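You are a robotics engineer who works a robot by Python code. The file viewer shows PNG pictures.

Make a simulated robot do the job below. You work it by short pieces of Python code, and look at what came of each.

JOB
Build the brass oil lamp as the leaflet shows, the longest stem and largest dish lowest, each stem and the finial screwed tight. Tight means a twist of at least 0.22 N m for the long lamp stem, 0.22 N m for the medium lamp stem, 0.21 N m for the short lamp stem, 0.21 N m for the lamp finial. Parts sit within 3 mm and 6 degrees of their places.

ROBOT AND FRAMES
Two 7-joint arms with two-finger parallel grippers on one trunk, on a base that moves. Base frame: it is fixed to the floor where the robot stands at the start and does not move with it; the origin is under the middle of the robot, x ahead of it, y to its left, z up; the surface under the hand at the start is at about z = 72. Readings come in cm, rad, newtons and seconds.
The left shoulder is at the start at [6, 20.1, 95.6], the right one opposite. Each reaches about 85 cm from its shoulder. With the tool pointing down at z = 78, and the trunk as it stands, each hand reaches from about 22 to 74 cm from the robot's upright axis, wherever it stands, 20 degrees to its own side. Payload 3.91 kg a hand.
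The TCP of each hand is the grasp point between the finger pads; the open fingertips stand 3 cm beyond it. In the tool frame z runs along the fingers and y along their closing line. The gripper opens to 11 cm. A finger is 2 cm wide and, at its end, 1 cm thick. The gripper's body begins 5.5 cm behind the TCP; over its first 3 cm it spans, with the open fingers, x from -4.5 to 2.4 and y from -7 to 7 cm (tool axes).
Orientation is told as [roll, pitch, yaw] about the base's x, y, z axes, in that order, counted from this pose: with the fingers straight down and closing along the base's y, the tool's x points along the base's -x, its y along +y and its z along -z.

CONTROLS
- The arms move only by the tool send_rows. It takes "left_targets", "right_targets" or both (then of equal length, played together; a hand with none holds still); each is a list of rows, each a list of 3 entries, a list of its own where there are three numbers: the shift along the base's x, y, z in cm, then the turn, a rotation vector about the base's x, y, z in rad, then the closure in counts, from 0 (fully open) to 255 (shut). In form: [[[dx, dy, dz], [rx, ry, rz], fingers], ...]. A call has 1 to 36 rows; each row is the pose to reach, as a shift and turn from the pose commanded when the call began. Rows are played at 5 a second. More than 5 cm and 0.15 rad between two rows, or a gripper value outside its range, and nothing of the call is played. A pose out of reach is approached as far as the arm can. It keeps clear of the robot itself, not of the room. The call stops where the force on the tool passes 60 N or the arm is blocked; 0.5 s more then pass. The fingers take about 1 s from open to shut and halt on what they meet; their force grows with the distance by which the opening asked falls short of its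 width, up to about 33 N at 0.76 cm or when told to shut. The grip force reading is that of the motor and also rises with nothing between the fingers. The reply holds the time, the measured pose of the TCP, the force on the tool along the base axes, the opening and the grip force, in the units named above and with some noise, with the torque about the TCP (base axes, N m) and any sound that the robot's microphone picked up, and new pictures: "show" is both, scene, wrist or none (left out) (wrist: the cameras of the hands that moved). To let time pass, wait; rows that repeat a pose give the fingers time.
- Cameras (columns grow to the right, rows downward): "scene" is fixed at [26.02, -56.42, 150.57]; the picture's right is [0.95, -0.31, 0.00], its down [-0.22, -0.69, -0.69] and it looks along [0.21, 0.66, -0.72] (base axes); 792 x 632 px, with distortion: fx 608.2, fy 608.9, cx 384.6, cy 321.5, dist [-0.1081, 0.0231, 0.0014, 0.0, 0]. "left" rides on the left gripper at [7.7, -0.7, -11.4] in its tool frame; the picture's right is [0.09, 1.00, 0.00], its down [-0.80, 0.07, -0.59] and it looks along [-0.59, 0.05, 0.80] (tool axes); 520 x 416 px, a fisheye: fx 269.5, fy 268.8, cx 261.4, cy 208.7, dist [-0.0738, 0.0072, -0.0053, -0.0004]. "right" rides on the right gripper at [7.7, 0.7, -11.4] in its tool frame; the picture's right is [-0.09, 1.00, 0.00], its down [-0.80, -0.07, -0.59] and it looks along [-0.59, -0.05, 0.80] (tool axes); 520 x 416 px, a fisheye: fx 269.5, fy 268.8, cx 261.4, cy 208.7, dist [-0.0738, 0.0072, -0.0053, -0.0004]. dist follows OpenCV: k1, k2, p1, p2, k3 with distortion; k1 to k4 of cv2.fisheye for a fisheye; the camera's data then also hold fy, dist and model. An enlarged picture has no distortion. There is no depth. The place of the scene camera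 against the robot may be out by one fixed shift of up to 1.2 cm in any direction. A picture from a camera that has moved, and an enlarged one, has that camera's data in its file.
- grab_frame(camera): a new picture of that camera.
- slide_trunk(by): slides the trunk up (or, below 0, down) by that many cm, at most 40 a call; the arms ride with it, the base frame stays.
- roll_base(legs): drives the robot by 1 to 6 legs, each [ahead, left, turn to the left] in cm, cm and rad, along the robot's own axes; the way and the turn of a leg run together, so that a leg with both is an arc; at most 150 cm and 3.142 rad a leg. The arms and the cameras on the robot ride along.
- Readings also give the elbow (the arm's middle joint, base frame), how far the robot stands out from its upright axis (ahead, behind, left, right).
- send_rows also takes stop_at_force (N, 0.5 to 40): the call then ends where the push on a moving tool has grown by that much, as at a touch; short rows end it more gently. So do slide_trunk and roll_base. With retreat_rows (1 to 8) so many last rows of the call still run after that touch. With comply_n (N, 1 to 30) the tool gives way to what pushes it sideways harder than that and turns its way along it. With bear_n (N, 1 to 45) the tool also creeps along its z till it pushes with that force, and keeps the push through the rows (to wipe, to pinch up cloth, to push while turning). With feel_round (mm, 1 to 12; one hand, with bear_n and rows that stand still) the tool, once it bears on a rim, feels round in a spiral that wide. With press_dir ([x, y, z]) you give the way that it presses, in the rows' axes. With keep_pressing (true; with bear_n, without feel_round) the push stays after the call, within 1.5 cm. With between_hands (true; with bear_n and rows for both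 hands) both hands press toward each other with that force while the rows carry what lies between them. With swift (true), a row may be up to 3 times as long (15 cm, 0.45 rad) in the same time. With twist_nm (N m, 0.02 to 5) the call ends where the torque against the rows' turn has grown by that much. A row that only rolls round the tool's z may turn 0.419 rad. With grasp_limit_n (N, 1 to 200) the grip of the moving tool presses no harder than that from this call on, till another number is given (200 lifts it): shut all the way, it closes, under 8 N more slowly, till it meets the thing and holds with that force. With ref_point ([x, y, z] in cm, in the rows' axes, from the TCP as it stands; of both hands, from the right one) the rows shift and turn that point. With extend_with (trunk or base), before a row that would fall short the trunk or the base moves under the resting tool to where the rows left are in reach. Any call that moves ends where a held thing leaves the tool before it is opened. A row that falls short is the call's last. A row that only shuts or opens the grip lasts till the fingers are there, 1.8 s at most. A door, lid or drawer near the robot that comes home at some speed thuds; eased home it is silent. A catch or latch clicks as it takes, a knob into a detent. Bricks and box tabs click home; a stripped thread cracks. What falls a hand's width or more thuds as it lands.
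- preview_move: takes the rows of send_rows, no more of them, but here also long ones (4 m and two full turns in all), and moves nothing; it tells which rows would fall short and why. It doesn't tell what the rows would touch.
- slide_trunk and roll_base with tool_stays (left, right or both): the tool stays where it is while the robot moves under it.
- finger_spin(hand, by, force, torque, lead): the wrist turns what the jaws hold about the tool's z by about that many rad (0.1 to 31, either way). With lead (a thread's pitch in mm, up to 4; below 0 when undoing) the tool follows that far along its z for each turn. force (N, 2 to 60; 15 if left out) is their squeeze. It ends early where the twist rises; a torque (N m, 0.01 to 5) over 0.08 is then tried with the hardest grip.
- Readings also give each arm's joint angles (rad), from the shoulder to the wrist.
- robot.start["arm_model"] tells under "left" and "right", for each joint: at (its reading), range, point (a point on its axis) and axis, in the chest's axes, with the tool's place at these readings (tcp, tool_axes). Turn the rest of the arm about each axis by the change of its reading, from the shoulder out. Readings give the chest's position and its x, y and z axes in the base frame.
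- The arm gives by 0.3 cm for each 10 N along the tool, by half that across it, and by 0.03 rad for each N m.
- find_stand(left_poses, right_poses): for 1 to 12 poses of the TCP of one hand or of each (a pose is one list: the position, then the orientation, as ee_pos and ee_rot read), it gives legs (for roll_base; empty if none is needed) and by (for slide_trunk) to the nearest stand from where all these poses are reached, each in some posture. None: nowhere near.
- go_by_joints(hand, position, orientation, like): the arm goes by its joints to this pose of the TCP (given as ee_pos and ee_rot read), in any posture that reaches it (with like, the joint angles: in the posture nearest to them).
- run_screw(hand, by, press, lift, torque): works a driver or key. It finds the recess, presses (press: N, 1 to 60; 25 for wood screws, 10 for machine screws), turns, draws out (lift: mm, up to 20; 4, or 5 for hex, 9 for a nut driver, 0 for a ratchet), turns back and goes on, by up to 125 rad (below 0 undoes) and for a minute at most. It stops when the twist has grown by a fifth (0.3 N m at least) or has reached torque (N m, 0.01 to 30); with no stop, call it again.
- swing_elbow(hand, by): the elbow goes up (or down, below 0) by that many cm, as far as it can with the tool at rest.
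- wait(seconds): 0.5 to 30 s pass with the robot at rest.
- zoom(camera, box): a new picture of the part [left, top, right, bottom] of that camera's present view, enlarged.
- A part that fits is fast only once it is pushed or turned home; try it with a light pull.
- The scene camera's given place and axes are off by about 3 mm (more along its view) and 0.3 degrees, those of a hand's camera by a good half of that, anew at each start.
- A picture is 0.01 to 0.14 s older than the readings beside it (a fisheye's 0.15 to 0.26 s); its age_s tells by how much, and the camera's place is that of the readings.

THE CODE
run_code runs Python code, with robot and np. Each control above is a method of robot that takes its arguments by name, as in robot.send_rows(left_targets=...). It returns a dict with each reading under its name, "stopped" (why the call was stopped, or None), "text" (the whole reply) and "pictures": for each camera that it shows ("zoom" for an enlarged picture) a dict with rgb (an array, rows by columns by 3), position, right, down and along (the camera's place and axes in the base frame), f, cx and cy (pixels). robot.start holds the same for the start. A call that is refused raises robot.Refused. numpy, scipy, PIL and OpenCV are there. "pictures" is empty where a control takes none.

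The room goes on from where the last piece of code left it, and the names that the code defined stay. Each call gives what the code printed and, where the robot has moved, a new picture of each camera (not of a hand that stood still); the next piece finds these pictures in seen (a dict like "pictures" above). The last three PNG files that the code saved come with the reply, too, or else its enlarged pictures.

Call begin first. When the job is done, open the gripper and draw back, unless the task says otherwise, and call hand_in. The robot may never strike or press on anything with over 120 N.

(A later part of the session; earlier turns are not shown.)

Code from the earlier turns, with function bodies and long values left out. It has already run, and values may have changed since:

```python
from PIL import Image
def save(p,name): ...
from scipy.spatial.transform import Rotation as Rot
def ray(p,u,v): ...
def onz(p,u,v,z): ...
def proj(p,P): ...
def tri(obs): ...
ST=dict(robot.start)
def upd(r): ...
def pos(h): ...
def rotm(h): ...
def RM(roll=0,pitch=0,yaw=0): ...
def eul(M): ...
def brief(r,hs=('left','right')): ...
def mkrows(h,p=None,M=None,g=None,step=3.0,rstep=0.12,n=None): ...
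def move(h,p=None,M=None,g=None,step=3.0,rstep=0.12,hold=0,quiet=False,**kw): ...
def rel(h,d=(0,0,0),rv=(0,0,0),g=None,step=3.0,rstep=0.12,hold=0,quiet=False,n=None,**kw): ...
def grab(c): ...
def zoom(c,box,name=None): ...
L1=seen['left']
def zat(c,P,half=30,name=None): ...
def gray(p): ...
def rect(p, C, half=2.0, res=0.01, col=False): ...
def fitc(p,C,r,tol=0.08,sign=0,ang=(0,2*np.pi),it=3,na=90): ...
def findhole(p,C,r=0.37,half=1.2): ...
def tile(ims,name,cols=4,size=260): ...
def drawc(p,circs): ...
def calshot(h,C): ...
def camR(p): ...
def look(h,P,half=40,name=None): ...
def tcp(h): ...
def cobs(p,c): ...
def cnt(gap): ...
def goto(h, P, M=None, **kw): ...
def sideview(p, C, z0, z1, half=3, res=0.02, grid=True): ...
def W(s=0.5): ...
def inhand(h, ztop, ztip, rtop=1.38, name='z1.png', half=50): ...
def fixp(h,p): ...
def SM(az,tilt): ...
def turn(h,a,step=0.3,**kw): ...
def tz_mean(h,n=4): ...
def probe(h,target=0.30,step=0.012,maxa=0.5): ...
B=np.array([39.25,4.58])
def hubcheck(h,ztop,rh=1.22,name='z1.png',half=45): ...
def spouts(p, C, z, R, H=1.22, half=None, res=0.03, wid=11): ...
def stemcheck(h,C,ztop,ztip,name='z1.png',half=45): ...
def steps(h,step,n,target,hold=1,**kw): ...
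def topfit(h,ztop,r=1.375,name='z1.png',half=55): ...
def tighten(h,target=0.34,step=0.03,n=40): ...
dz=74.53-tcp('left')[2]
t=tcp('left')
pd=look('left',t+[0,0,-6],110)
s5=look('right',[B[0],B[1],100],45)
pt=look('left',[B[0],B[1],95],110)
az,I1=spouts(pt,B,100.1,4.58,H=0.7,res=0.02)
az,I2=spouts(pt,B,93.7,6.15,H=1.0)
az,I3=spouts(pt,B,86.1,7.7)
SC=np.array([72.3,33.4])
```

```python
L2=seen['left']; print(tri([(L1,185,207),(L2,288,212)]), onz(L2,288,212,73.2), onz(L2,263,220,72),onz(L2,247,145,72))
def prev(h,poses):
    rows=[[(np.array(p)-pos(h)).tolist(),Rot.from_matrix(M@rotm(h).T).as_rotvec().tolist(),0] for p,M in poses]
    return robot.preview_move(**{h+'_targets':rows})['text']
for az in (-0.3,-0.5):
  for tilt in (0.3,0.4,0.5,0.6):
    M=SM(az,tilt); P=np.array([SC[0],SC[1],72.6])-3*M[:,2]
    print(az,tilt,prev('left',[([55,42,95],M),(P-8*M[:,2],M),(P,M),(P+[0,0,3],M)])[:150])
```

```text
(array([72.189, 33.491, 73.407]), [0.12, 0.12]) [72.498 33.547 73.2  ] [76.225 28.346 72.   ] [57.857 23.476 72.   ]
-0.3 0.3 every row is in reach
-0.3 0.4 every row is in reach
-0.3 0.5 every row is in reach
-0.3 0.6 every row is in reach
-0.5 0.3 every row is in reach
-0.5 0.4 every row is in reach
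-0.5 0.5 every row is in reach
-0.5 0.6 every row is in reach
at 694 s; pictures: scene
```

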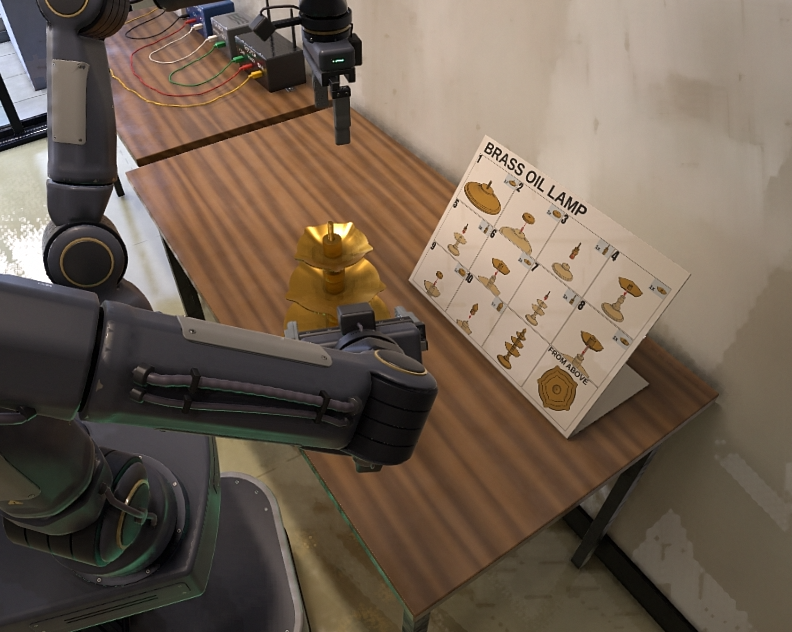

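```python
SC=np.array([72.3,33.5]); Mc=SM(-0.65,0.45); zt=Mc[:,2]
P=np.array([SC[0],SC[1],72.6])-3*zt
print(prev('left',[([54,44,100],Mc),([63,43,88],Mc),(P-8*zt,Mc),(P,Mc),(P+[0,0,3],Mc)]))
move('left',[54,44,100],Mc,g=cnt(5.5),quiet=True)
move('left',[63,43,88],Mc,step=2,quiet=True); W()
k1=look('left',[SC[0],SC[1],73],22)
goto('left',P-7*zt,Mc,step=1,stop_at_force=4); W()
k2=look('left',[SC[0],SC[1],73],28)
tile([k1['rgb'],k2['rgb']],'z1.png',cols=2,size=520); print(ST['left_joint angles'],ST['left_elbow'])
```

```text
every row is in reach
t=704.4 stopped=None
  left pos [68.92 36.02 81.55] rot [-0.003 -0.447 -0.648] F [ 0.1 -0.1  0. ] T [0.01 0.01 0.  ] gap 5.43 gf 0.1
  | left joints allow a turn about the tool's z of: [2.269, -4.189]
[0.497, 1.026, 0.473, 0.805, -0.414, 1.021, -0.867] [31.4, 39.15, 107.09]
at 705 s; pictures: scene, left, z1.png
```

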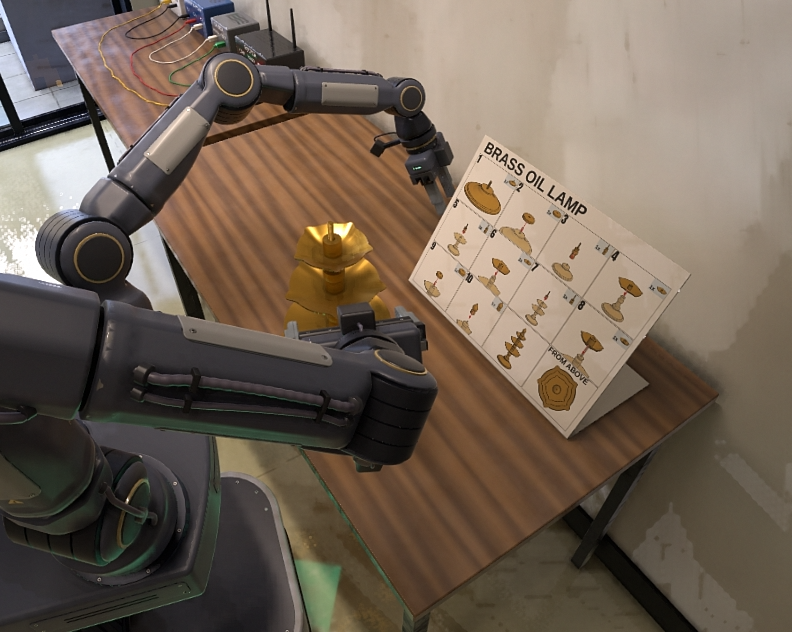

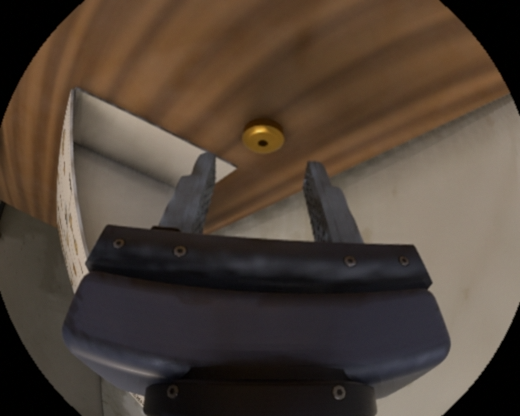

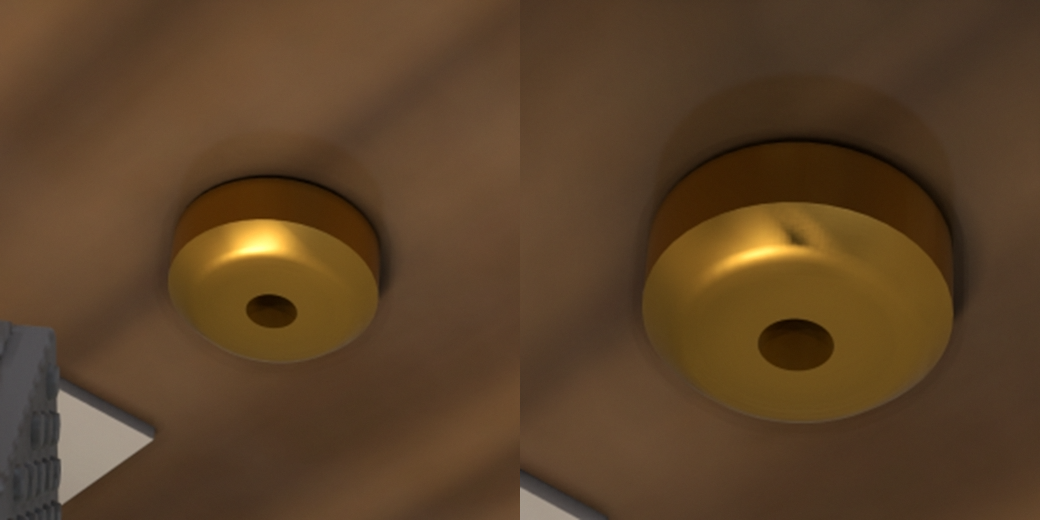

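```python
hc=fitc(k2,onz(k2,276,344,73.33),0.433,0.08,sign=1); print(hc)
oc=fitc(k2,onz(k2,277,310,73.0),1.8,0.2,it=5); print(oc)
h1=fitc(k1,onz(k1,271,311,73.33),0.433,0.08,sign=1); print(h1, tri([cobs(k1,h1[0]),cobs(k2,hc[0]),(L2,288,212)]))
Image.fromarray(drawc(k2,[hc[:2],oc[:2],([hc[0][0],hc[0][1],72.03],oc[1])])).save('z1.png')
print(k2['tcp'])
```

```text
(array([73.031, 33.25 , 73.33 ]), np.float64(0.4311192405494919), 0.0019409255882231191)
(array([72.976, 33.286, 73.   ]), np.float64(1.7746161641661615), 0.0025733399415526215)
(array([72.95 , 33.397, 73.33 ]), np.float64(0.4305764604917306), 0.0034780599219429165) (array([72.562, 33.541, 73.588]), [0.14, 0.18, 0.28])
[68.916 36.104 81.604]
at 705 s; pictures: z1.png
```

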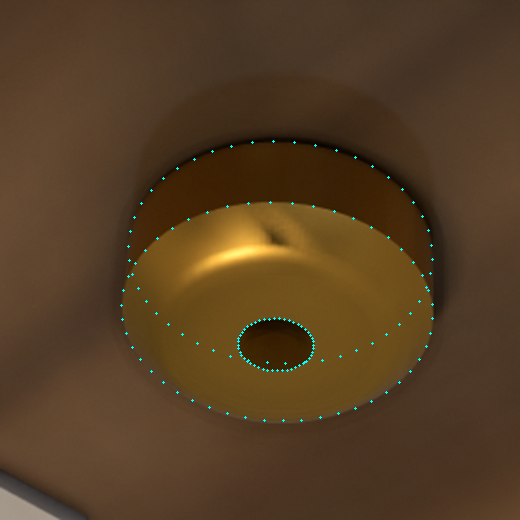

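```python
SC=np.array([72.97,33.3]); dr=np.array([np.cos(-0.65),np.sin(-0.65)])
Pg=np.r_[SC-0.7*dr,75.15]
goto('left',Pg+[0,0,1.0],Mc,step=0.7,stop_at_force=4); W()
k3=look('left',[SC[0],SC[1],73],40)
hc=fitc(k3,[SC[0],SC[1],73.33],0.433,0.2,sign=1,it=5); oc=fitc(k3,[SC[0],SC[1],73.0],1.77,0.2,it=5); print(hc,oc,k3['tcp'])
Image.fromarray(drawc(k3,[hc[:2],oc[:2]])).save('z1.png')
```

```text
t=708.1 stopped=None
  left pos [72.37 33.84 76.12] rot [ 0.    -0.458 -0.652] F [-1.3 -0.3  0.6] T [-0.03  0.02  0.01] gap 5.43 gf 0.0
  | left joints allow a turn about the tool's z of: [2.269, -4.189]
(array([73.099, 33.295, 73.33 ]), np.float64(0.43118131589341063), 0.001998658101052986) (array([73.031, 33.341, 73.   ]), np.float64(1.767235255164342), 0.0024037894718540453) [72.338 33.821 76.168]
at 709 s; pictures: scene, left, z1.png
```

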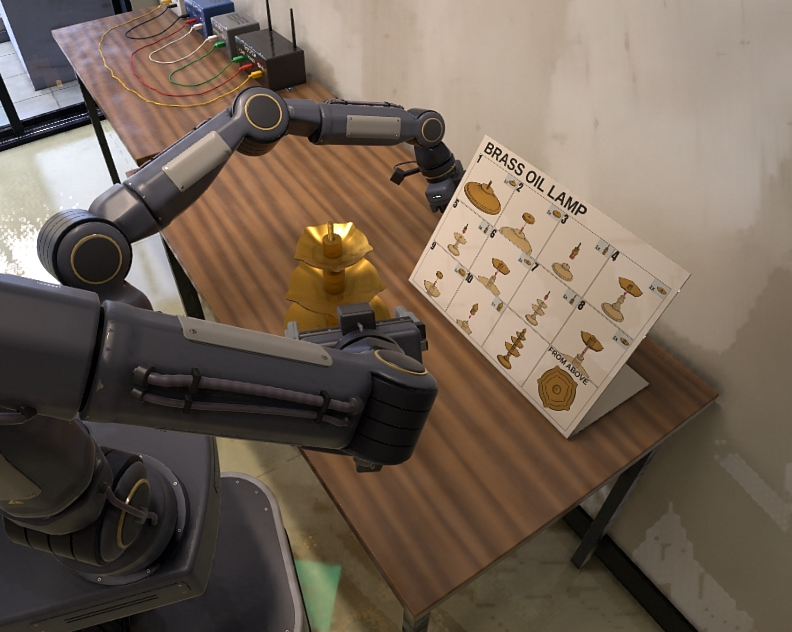

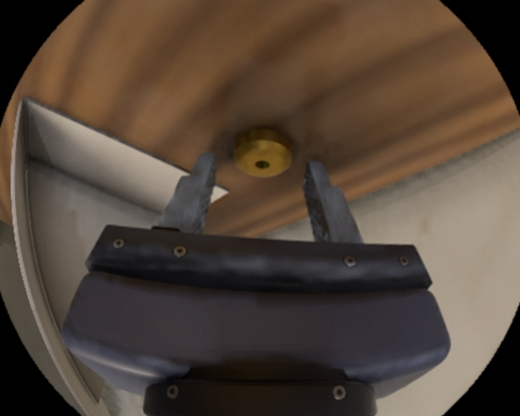

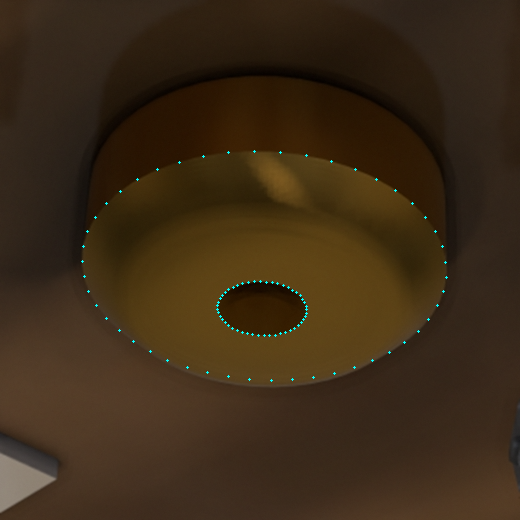

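```python
rel('left',[0.16,-0.08,0],quiet=True)
r=rel('left',[0,0,-1.5],n=15,stop_at_force=3); W(); print(tcp('left'))
rel('left',[0,0,0.06],quiet=True)
rel('left',g=255,hold=3,grasp_limit_n=20); W()
t0=tcp('left'); k4=look('left',[SC[0],SC[1],73],45)
hc=fitc(k4,[SC[0]+0.1,SC[1],73.33],0.433,0.2,sign=1,it=5); print(hc,hc[0]-t0)
rel('left',[0,0,1.0],n=8,hold=2); W()
t1=tcp('left'); k5=look('left',[SC[0],SC[1],74],45)
hc2=fitc(k5,hc[0]-t0+t1,0.433,0.2,sign=1,it=5); print(hc2,hc2[0]-t1)
tile([drawc(k4,[hc[:2]]),drawc(k5,[hc2[:2]])],'z1.png',cols=2,size=520)
```

```text
t=712.4 stopped=stopped in row 14 (left hand): the force on the tool changed by as much as was asked; the commanded pose now lies on the row's line, as far along as the tool got
  left pos [72.5  33.63 75.09] rot [ 0.    -0.458 -0.652] F [0.3 0.5 1.1] T [ 0.02 -0.03  0.01] gap 5.43 gf 0.4
  | left joints allow a turn about the tool's z of: [2.269, -4.189]
  | stopped in row 14 (left hand): the force on the tool changed by as much as was asked; the commanded pose now lies on the row's line, as far along as the tool got
[72.482 33.676 75.154]
t=715.1 stopped=None
  left pos [72.54 33.69 75.13] rot [ 0.002 -0.452 -0.654] F [-0.9 -1.1  0.5] T [ 0.02 -0.01 -0.01] gap 3.41 gf 19.2
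  | left joints allow a turn about the tool's z of: [2.269, -4.189]
(array([73.027, 33.315, 73.33 ]), np.float64(0.4284605008557291), 0.0022934567957661467) [ 0.534 -0.422 -1.853]
t=717.7 stopped=None
  left pos [72.47 33.65 76.14] rot [ 0.002 -0.452 -0.654] F [ 0.2 -0.5  0.2] T [0.02 0.01 0.  ] gap 3.41 gf 19.1
  | left joints allow a turn about the tool's z of: [2.269, -4.189]
(array([73.051, 33.21 , 74.249]), np.float64(0.4293476466928032), 0.002080107961595301) [ 0.537 -0.419 -1.853]
at 718 s; pictures: scene, left, z1.png
```

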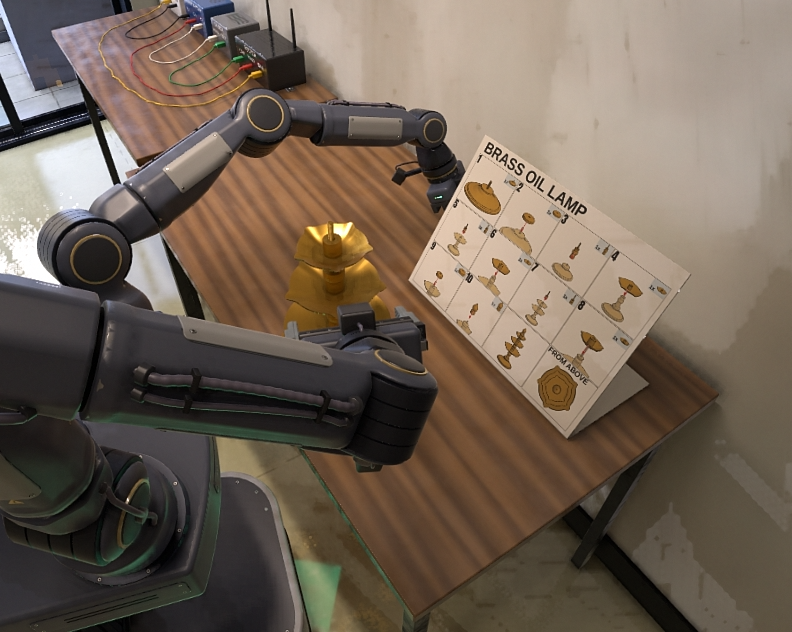

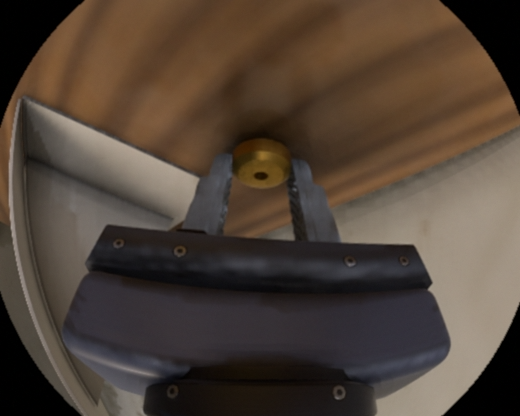

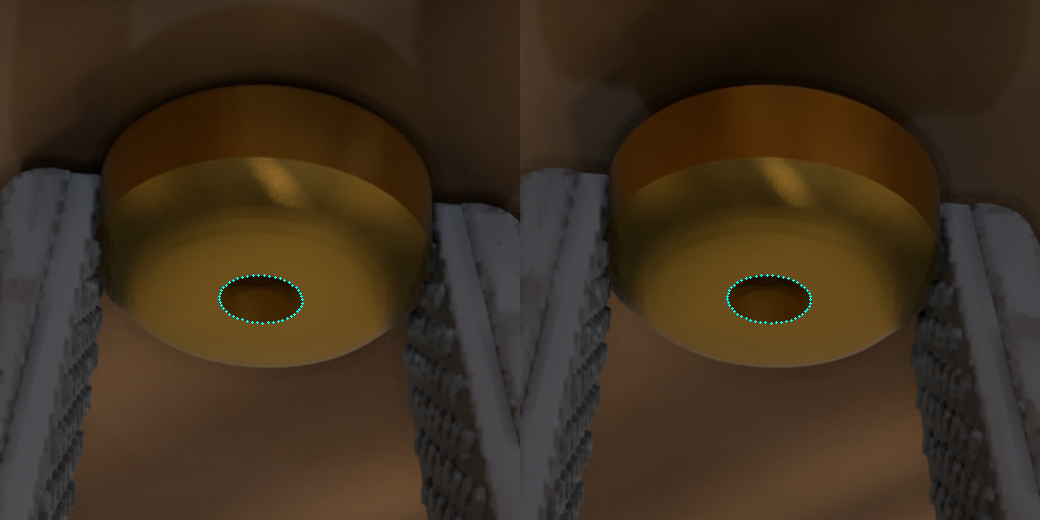

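```python
rel('left',[-8,6.3,0.3],step=0.7,quiet=True)
rel('left',[-15,1,0],step=1.0); W()
t1=tcp('left'); k5=look('left',t1+[0.5,-0.4,-2],45)
hc2=fitc(k5,t1+[0.537,-0.419,-1.853],0.433,0.2,sign=1,it=5); print(hc2,hc2[0]-t1)
r=rel('left',[0,0,-1.7],n=17,stop_at_force=3); W(); print(tcp('left'))
Image.fromarray(drawc(k5,[hc2[:2]])).save('z1.png')
```

```text
t=725.3 stopped=None
  left pos [49.48 40.92 76.54] rot [ 0.002 -0.452 -0.651] F [ 0.5  1.  -0.8] T [ 0.05 -0.02  0.  ] gap 3.41 gf 19.2
  | left joints allow a turn about the tool's z of: [2.443, -5.061]
(array([50.017, 40.531, 74.644]), np.float64(0.42967405521688046), 0.0022891812714639914) [ 0.537 -0.421 -1.853]
t=729.6 stopped=stopped in row 17 (left hand): the force on the tool changed by as much as was asked; the commanded pose now lies on the row's line, as far along as the tool got
  left pos [49.45 41.06 75.34] rot [ 0.002 -0.452 -0.651] F [ 0.1 -0.1  1.1] T [ 0.   -0.04  0.01] gap 3.41 gf 19.1
  | left joints allow a turn about the tool's z of: [2.443, -5.061]
  | stopped in row 17 (left hand): the force on the tool changed by as much as was asked; the commanded pose now lies on the row's line, as far along as the tool got
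[49.466 41.048 75.257]
at 730 s; pictures: scene, left, z1.png
```

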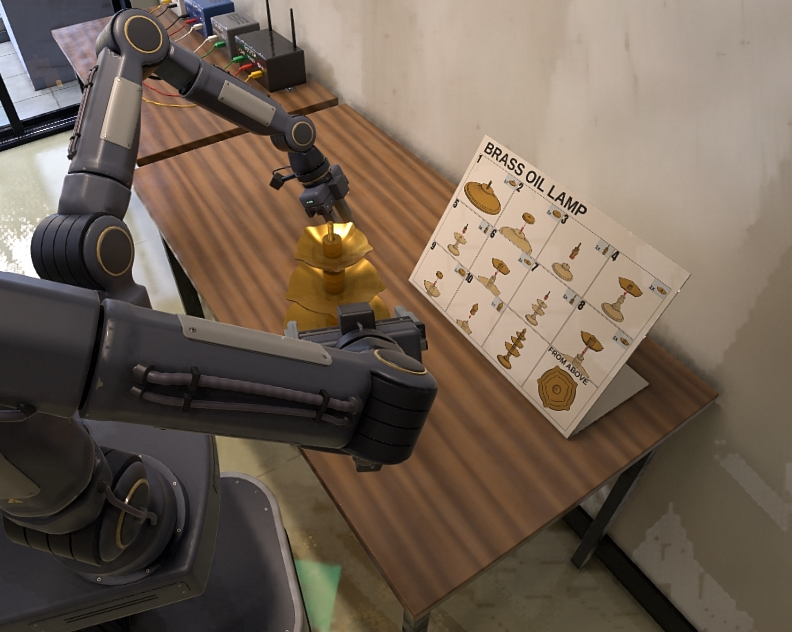

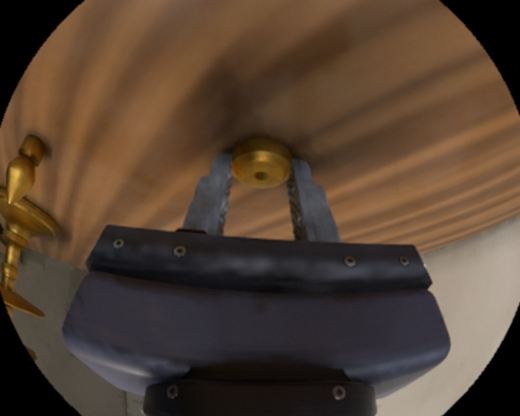

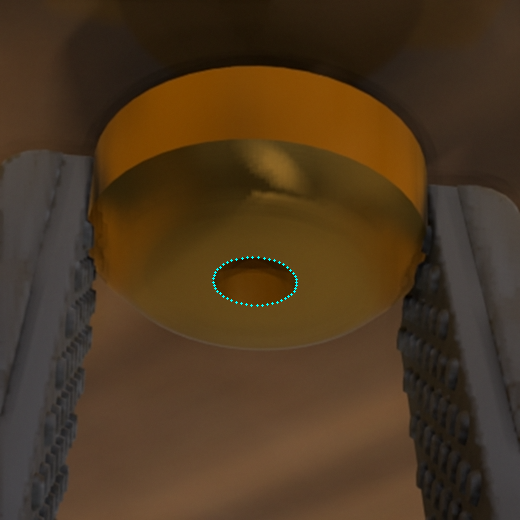

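```python
rel('left',g=cnt(5.5),hold=3,quiet=True)
rel('left',[0,0,4],quiet=True)
goto('left',[50.0,40.6,79],RM(),quiet=True); W()
p=look('left',[50,40.6,73.3],45)
hh=findhole(p,[50,40.6,73.33],0.43); oc=fitc(p,[hh[0][0],hh[0][1],73.0],1.77,0.15,it=4); print(hh,oc,p['tcp'])
Image.fromarray(drawc(p,[hh[:2],oc[:2]])).save('z2.png')
d=hh[0]-p['tcp']
if hh[3]>0.6:
    rel('left',[d[0],d[1],76.0-p['tcp'][2]],step=1,quiet=True)
    r=rel('left',[0,0,-1.3],n=13,stop_at_force=3); W()
    d=hubcheck('left',73.33,1.77)
```

```text
(array([50.014, 40.622, 73.33 ]), np.float64(0.4298672148980613), 0.0021511460398705162, 0.5977254509925842) (array([49.983, 40.62 , 73.   ]), np.float64(1.7620759650841076), 0.0018870652626714612) [49.991 40.699 78.966]
at 735 s; pictures: scene, left, z2.png
```

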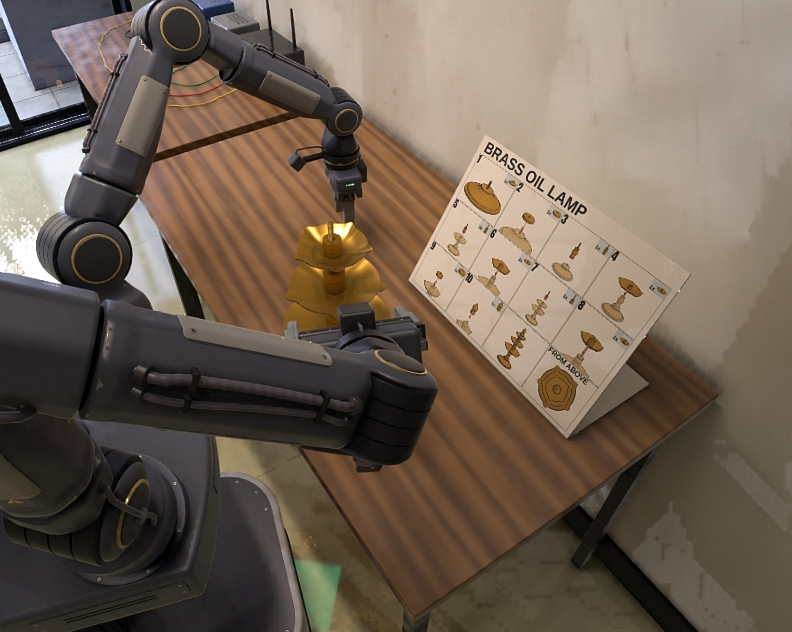

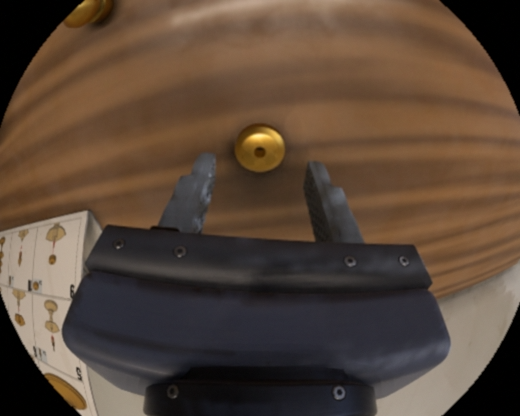

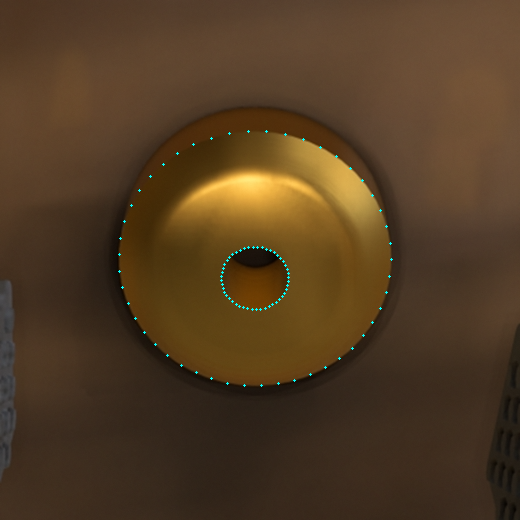

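```python
rel('left',[0.01,-0.07,76.0-p['tcp'][2]],step=1,quiet=True)
r=rel('left',[0,0,-1.3],n=13,stop_at_force=3); W()
rel('left',[0,0,0.07],quiet=True)
rel('left',g=255,hold=3,grasp_limit_n=22); W()
def holechk(h,z,name='z1.png'):
    t=tcp(h); p=look(h,[t[0],t[1],z],45); c=fitc(p,[t[0],t[1],z],0.433,0.2,sign=1,it=5); print(c[0]-t,round(c[1],3),round(c[2],4),t)
    Image.fromarray(drawc(p,[c[:2]])).save(name); return c[0]-t
dz=73.33-tcp('left')[2]; holechk('left',73.33)
rel('left',[0,0,1.0],n=8,hold=2); W()
d=holechk('left',tcp('left')[2]+dz)
```

```text
t=738.9 stopped=stopped in row 13 (left hand): the force on the tool changed by as much as was asked; the commanded pose now lies on the row's line, as far along as the tool got
  left pos [49.95 40.56 75.11] rot [ 0.001 -0.005 -0.003] F [ 0.3 -0.5 -1.1] T [-0.01  0.   -0.01] gap 5.50 gf 0.0
  | left joints allow a turn about the tool's z of: [3.142, -4.014]
  | stopped in row 13 (left hand): the force on the tool changed by as much as was asked; the commanded pose now lies on the row's line, as far along as the tool got
t=741.6 stopped=None
  left pos [50.02 40.42 75.04] rot [ 0.001 -0.002 -0.004] F [0.4 0.1 1. ] T [ 0.01 -0.03  0.03] gap 3.37 gf 19.4
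  | left joints allow a turn about the tool's z of: [3.142, -4.014]
[ 0.047 -0.01  -1.728] 0.436 0.0057 [49.984 40.452 75.058]
t=744.2 stopped=None
  left pos [49.93 40.56 75.93] rot [ 0.001 -0.002 -0.004] F [ 0.2  0.2 -0.4] T [-0.01  0.01 -0.04] gap 3.37 gf 19.4
  | left joints allow a turn about the tool's z of: [3.142, -4.014]
[ 0.052 -0.013 -1.728] 0.439 0.0088 [49.93  40.595 75.965]
at 745 s; pictures: scene, left, z1.png
```

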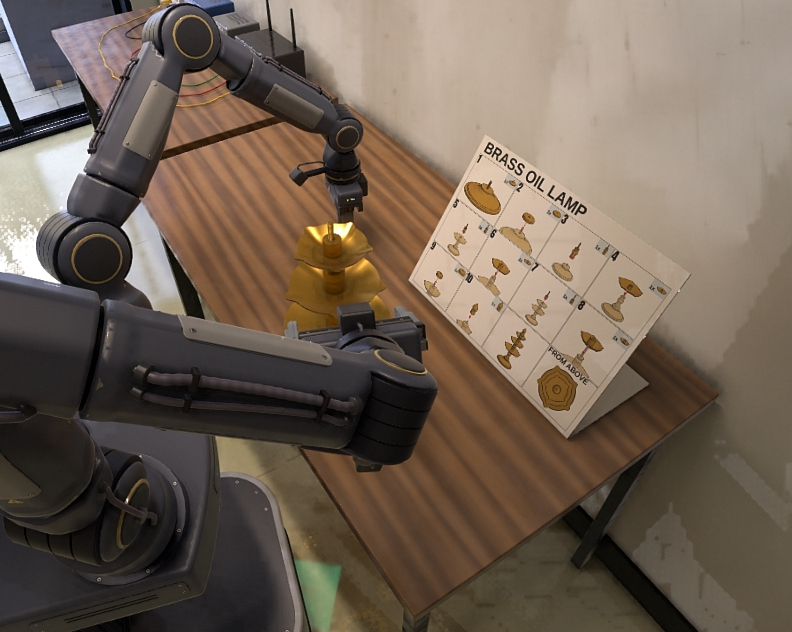

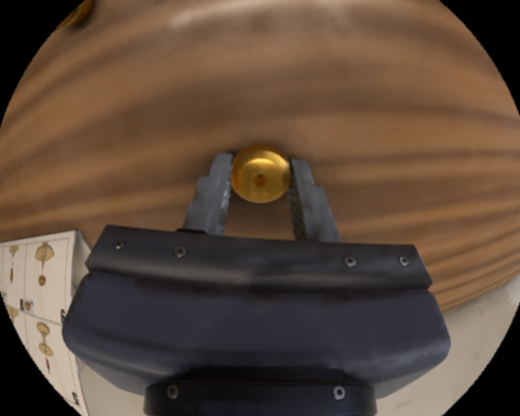

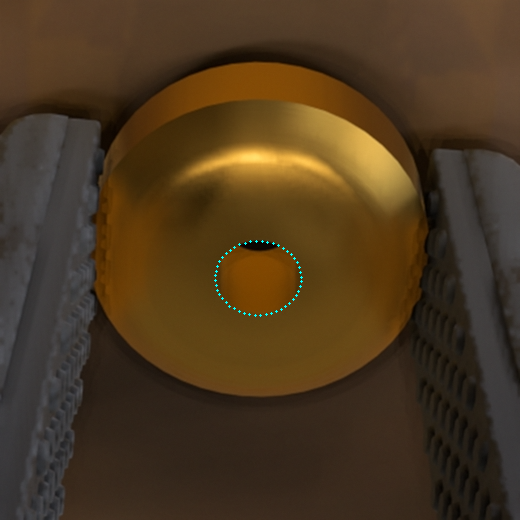

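```python
move('left',[42,33,109],RM(),step=1.1,quiet=True)
goto('left',[39.2,4.55,109],RM(),step=1.2,quiet=True)
goto('left',[39.2,4.55,107.15],step=0.4); W()
d=holechk('left',tcp('left')[2]+dz)
s5=look('right',[B[0],B[1],103.6],24)
Image.fromarray(sideview(s5,B,102.2,105.7,half=2.2,res=0.006)).save('z2.png')
pt=look('left',[B[0],B[1],100],110); az,I1=spouts(pt,B,100.1,4.58,H=0.7,res=0.02); print(pt['tcp'])
```

```text
t=759.0 stopped=None
  left pos [ 39.21   4.72 107.01] rot [ 0.001 -0.001  0.   ] F [ 0.5 -0.2 -1.1] T [ 0.01  0.01 -0.01] gap 3.37 gf 19.2
  | left joints allow a turn about the tool's z of: [4.189, -2.269]
[ 0.038 -0.016 -1.728] 0.431 0.0024 [ 39.201   4.688 107.051]
dish centre 39.221237864805836 4.5771531401288295 az 44.5 R 4.57 score 3.75
[ 39.201   4.688 107.051]
at 760 s; pictures: scene, left, z1.png, z2.png
```

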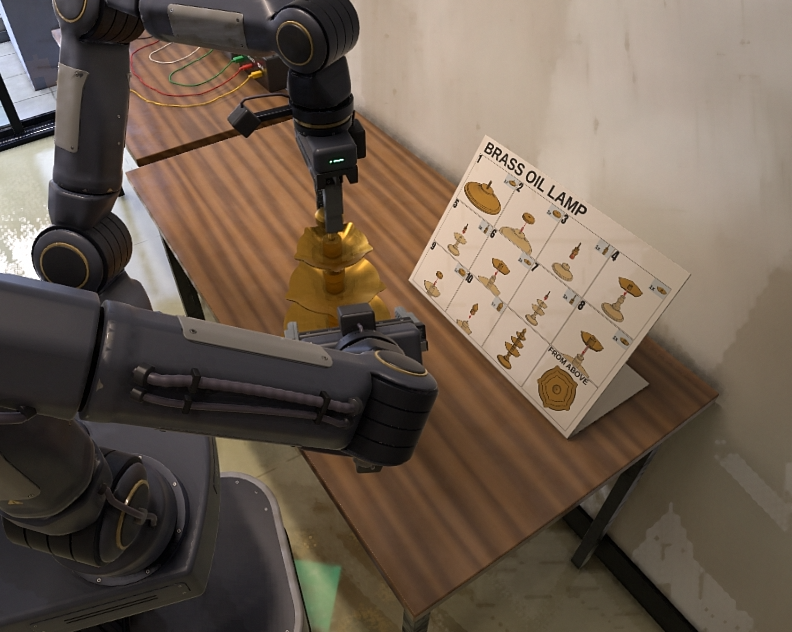

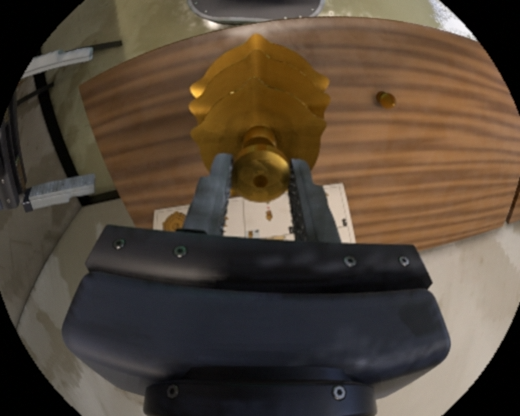

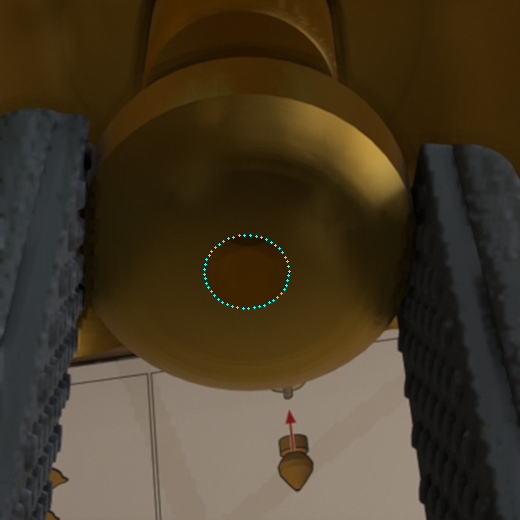

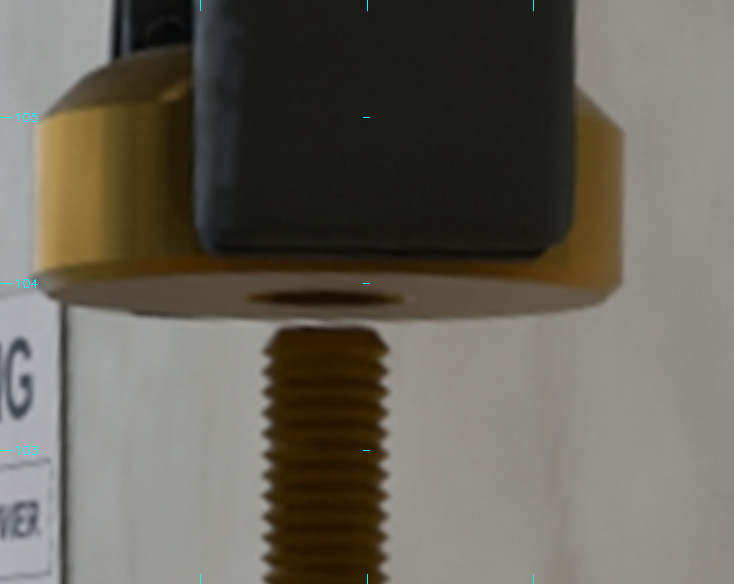

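```python
rel('left',[-0.025,-0.1,0],quiet=True)
r=rel('left',[0,0,-3.2],n=24,stop_at_force=4); W(); print(tcp('left'))
s5=look('right',[B[0],B[1],102],35)
Image.fromarray(sideview(s5,B,99,105,half=3.5,res=0.01)).save('z2.png')
```

```text
t=765.1 stopped=stopped in row 23 (left hand): the force on the tool changed by as much as was asked; the commanded pose now lies on the row's line, as far along as the tool got
  left pos [ 39.17   4.56 104.23] rot [ 0.001 -0.001  0.   ] F [-0.4 -0.6 -0.6] T [ 0.    0.   -0.03] gap 3.37 gf 19.7
  | left joints allow a turn about the tool's z of: [4.363, -2.269]
  | stopped in row 23 (left hand): the force on the tool changed by as much as was asked; the commanded pose now lies on the row's line, as far along as the tool got
[ 39.209   4.488 104.308]
at 766 s; pictures: scene, left, z2.png
```

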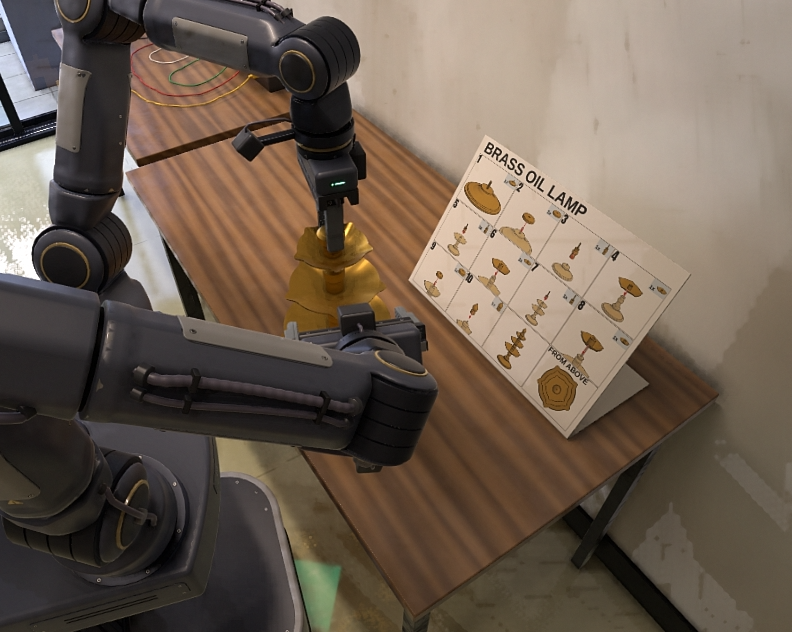

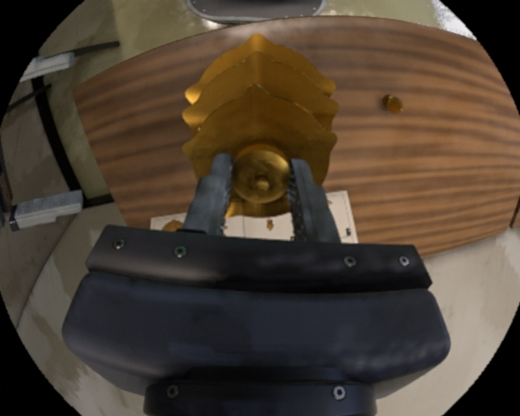

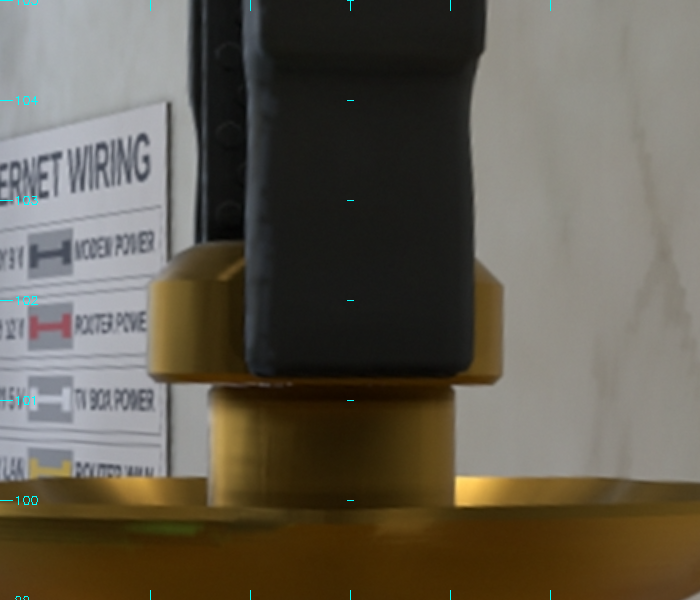

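```python
rel('left',[0,0,-0.04],quiet=True)
rel('left',g=cnt(5.2),hold=3,quiet=True)
rel('left',[0,0,6],step=1.5,quiet=True)
move('left',[38,28,110],quiet=True)
FN=np.array([37.7,27.2])
goto('left',[FN[0],FN[1]+0.5,86],RM(yaw=-1.2),quiet=True); W()
n1=look('left',[FN[0],FN[1],75],30)
goto('left',[FN[0],FN[1],83],RM(),quiet=True); W()
n2=look('left',[FN[0],FN[1],75],35)
tile([n1['rgb'],n2['rgb']],'z1.png',cols=2,size=520)
```

```text
at 777 s; pictures: scene, left, z1.png
```

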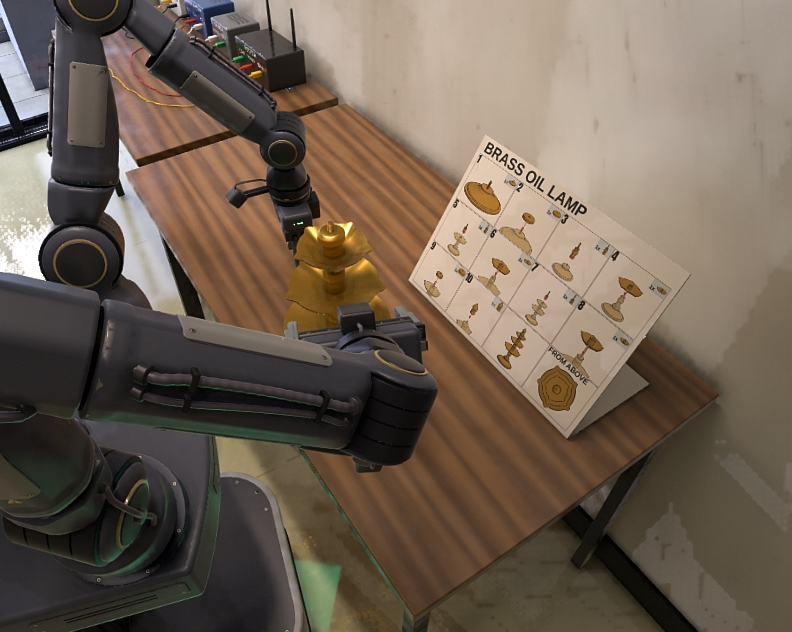

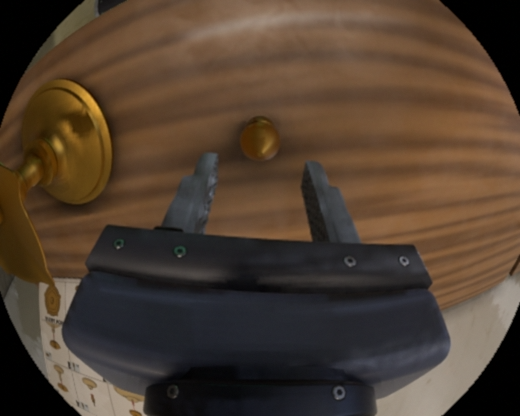

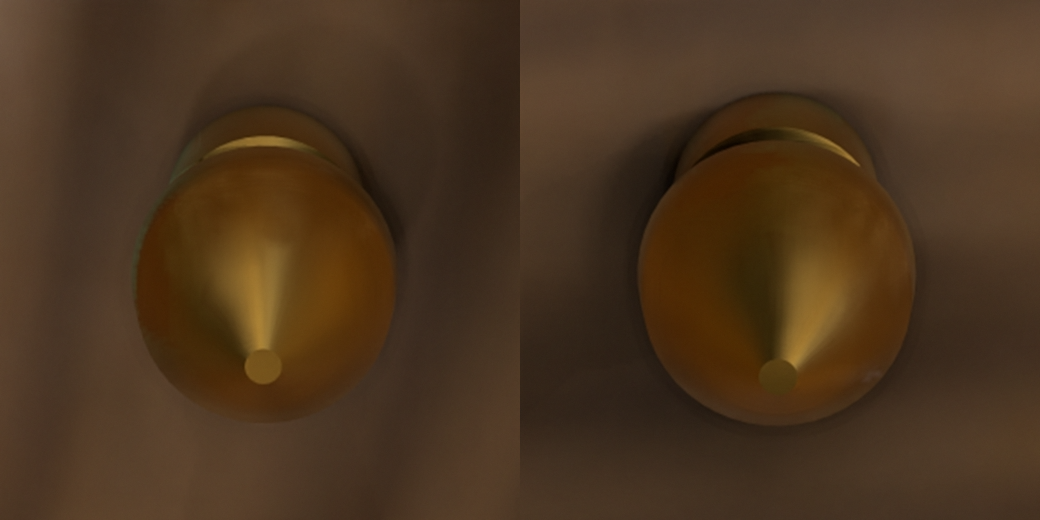

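```python
X,e=tri([(n1,263,366.5),(n2,257.5,376.5)]); print(X,e,onz(n2,257.5,376.5,77.35),n2['tcp'])
FN=X[:2]; d=onz(n2,257.5,376.5,77.35)-n2['tcp']
rel('left',[d[0],d[1],76.6-n2['tcp'][2]],step=1,stop_at_force=3); W()
def tipchk(h,z,name='z1.png'):
    t=tcp(h); p=look(h,[t[0],t[1],z-1],45); c=fitc(p,[t[0],t[1],z],0.19,0.15,it=5); print(c[0]-t,round(c[1],3),round(c[2],4),t)
    Image.fromarray(drawc(p,[c[:2],([c[0][0],c[0][1],z-2.45],1.57)])).save(name); return c[0]-t
d=tipchk('left',77.35)
```

```text
[37.776 27.182 77.368] [0.0, 0.0] [37.783 27.184 77.35 ] [37.665 27.156 83.004]
t=779.8 stopped=None
  left pos [37.77 27.24 76.38] rot [ 0.008  0.004 -0.001] F [-0.5 -0.5  0.8] T [-0.01 -0.02  0.01] gap 5.17 gf 0.0
  | left joints allow a turn about the tool's z of: [3.665, -4.189]
[-0.096 -0.075  0.872] 0.195 0.003 [37.785 27.238 76.478]
at 780 s; pictures: scene, left, z1.png
```

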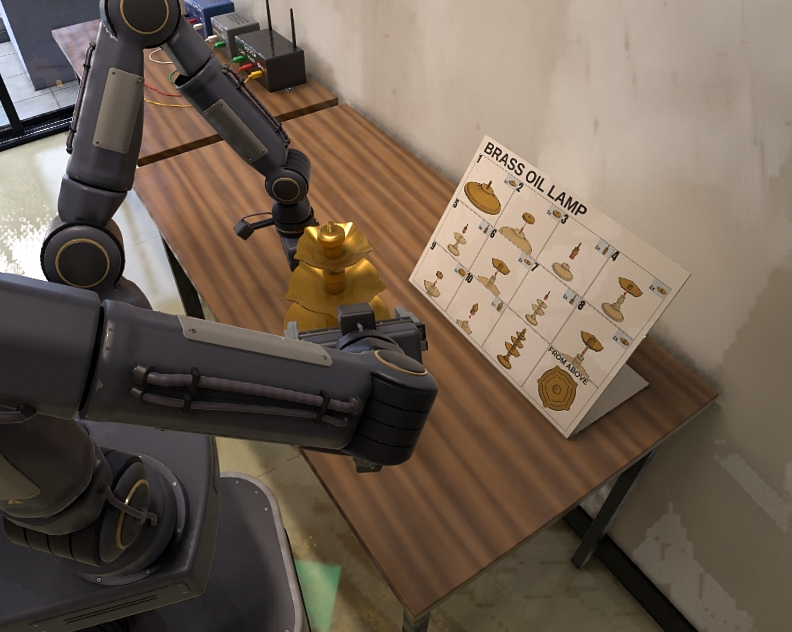

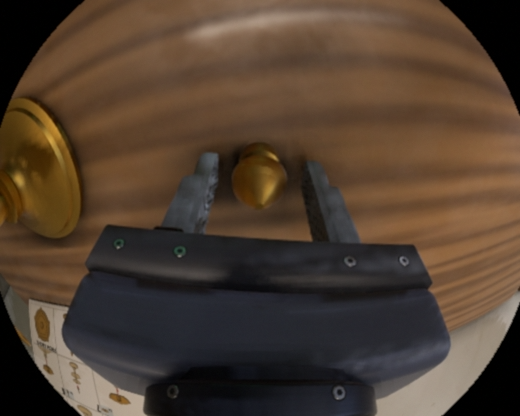

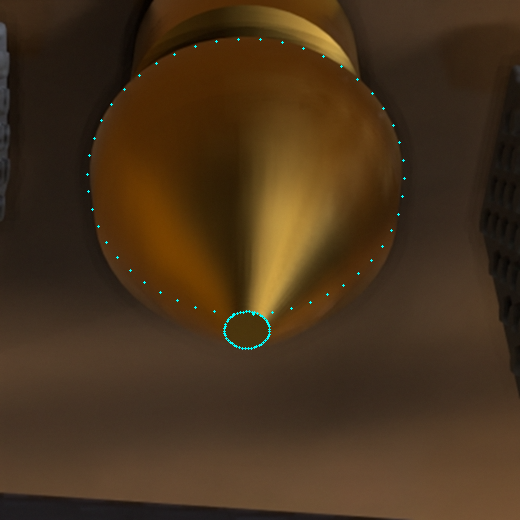

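```python
rel('left',[-0.09,-0.075,0.05],rv=[-0.005,-0.003,0],quiet=True); W()
d=tipchk('left',77.35)
rel('left',g=255,hold=3,grasp_limit_n=200); W()
dz=77.35-tcp('left')[2]; d=tipchk('left',77.35)
rel('left',[0,0,1.2],n=8,hold=2); W()
d=tipchk('left',tcp('left')[2]+dz)
```

```text
[0.08  0.006 0.684] 0.197 0.0039 [37.618 27.265 76.666]
t=782.7 stopped=None
  left pos [37.59 27.32 76.65] rot [ 0.006 -0.002 -0.001] F [-1.1  1.8  2.2] T [0.02 0.   0.01] gap 3.07 gf 32.9
  | left joints allow a turn about the tool's z of: [3.665, -4.189]
[ 0.088 -0.008  0.696] 0.197 0.0044 [37.636 27.192 76.654]
t=785.3 stopped=None
  left pos [37.78 27.29 77.87] rot [ 0.006 -0.004  0.   ] F [ 0.1  0.7 -2.3] T [0.03 0.   0.  ] gap 3.07 gf 33.5
  | left joints allow a turn about the tool's z of: [3.665, -4.189]
[ 0.084 -0.008  0.696] 0.196 0.0037 [37.727 27.17  77.829]
at 786 s; pictures: scene, left, z1.png
```

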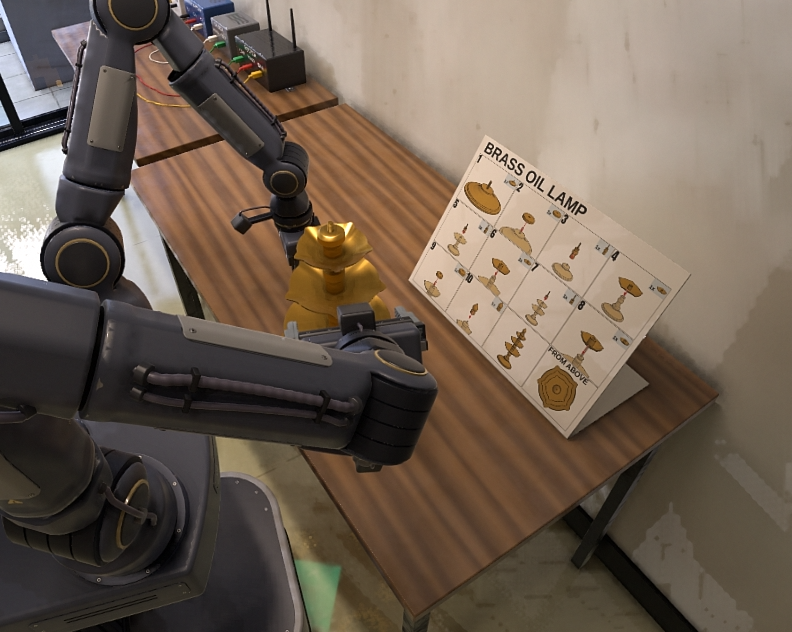

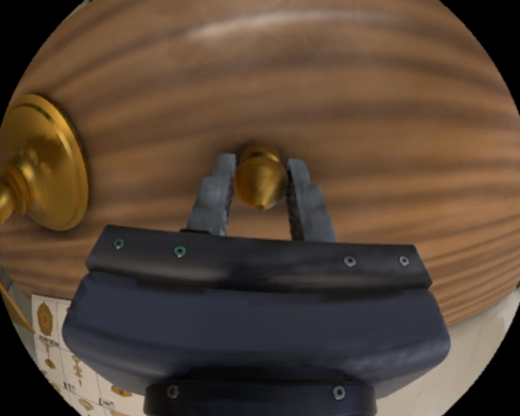

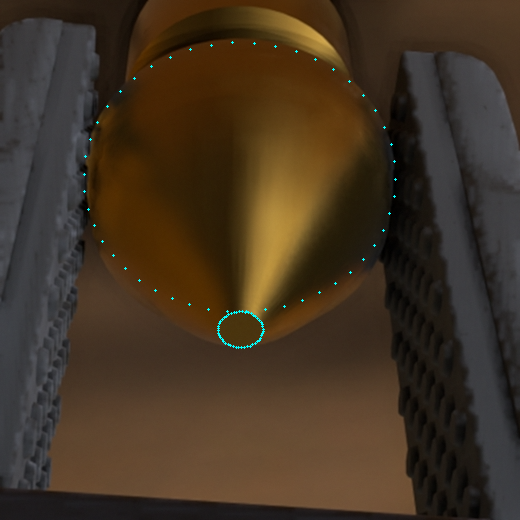

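```python
rel('right',[0,-1,2.5],quiet=True)
rel('left',[0,0,33],step=1.1,quiet=True)
goto('left',[39.15,4.55,110.7],RM(),step=1.2,quiet=True)
goto('left',[39.15,4.55,108.8],step=0.4); W()
d=tipchk('left',tcp('left')[2]+dz)
s5=look('right',[B[0],B[1],105],32)
Image.fromarray(sideview(s5,B,101,108,half=2.5,res=0.01)).save('z2.png')
pt=look('left',[B[0],B[1],100],110); az,I1=spouts(pt,B,100.1,4.58,H=0.7,res=0.02); print(pt['tcp'])
```

```text
t=799.3 stopped=None
  left pos [ 39.21   4.49 108.69] rot [0.    0.001 0.001] F [ 0.5 -0.6 -2.2] T [ 0.01  0.   -0.01] gap 3.07 gf 33.2
  | left joints allow a turn about the tool's z of: [4.189, -2.269]
[ 0.081 -0.006  0.696] 0.194 0.0017 [ 39.184   4.515 108.681]
dish centre 39.19406129399611 4.51936630928869 az 44.7 R 4.58 score 3.55
[ 39.184   4.515 108.681]
at 800 s; pictures: scene, right, left, z1.png, z2.png
```

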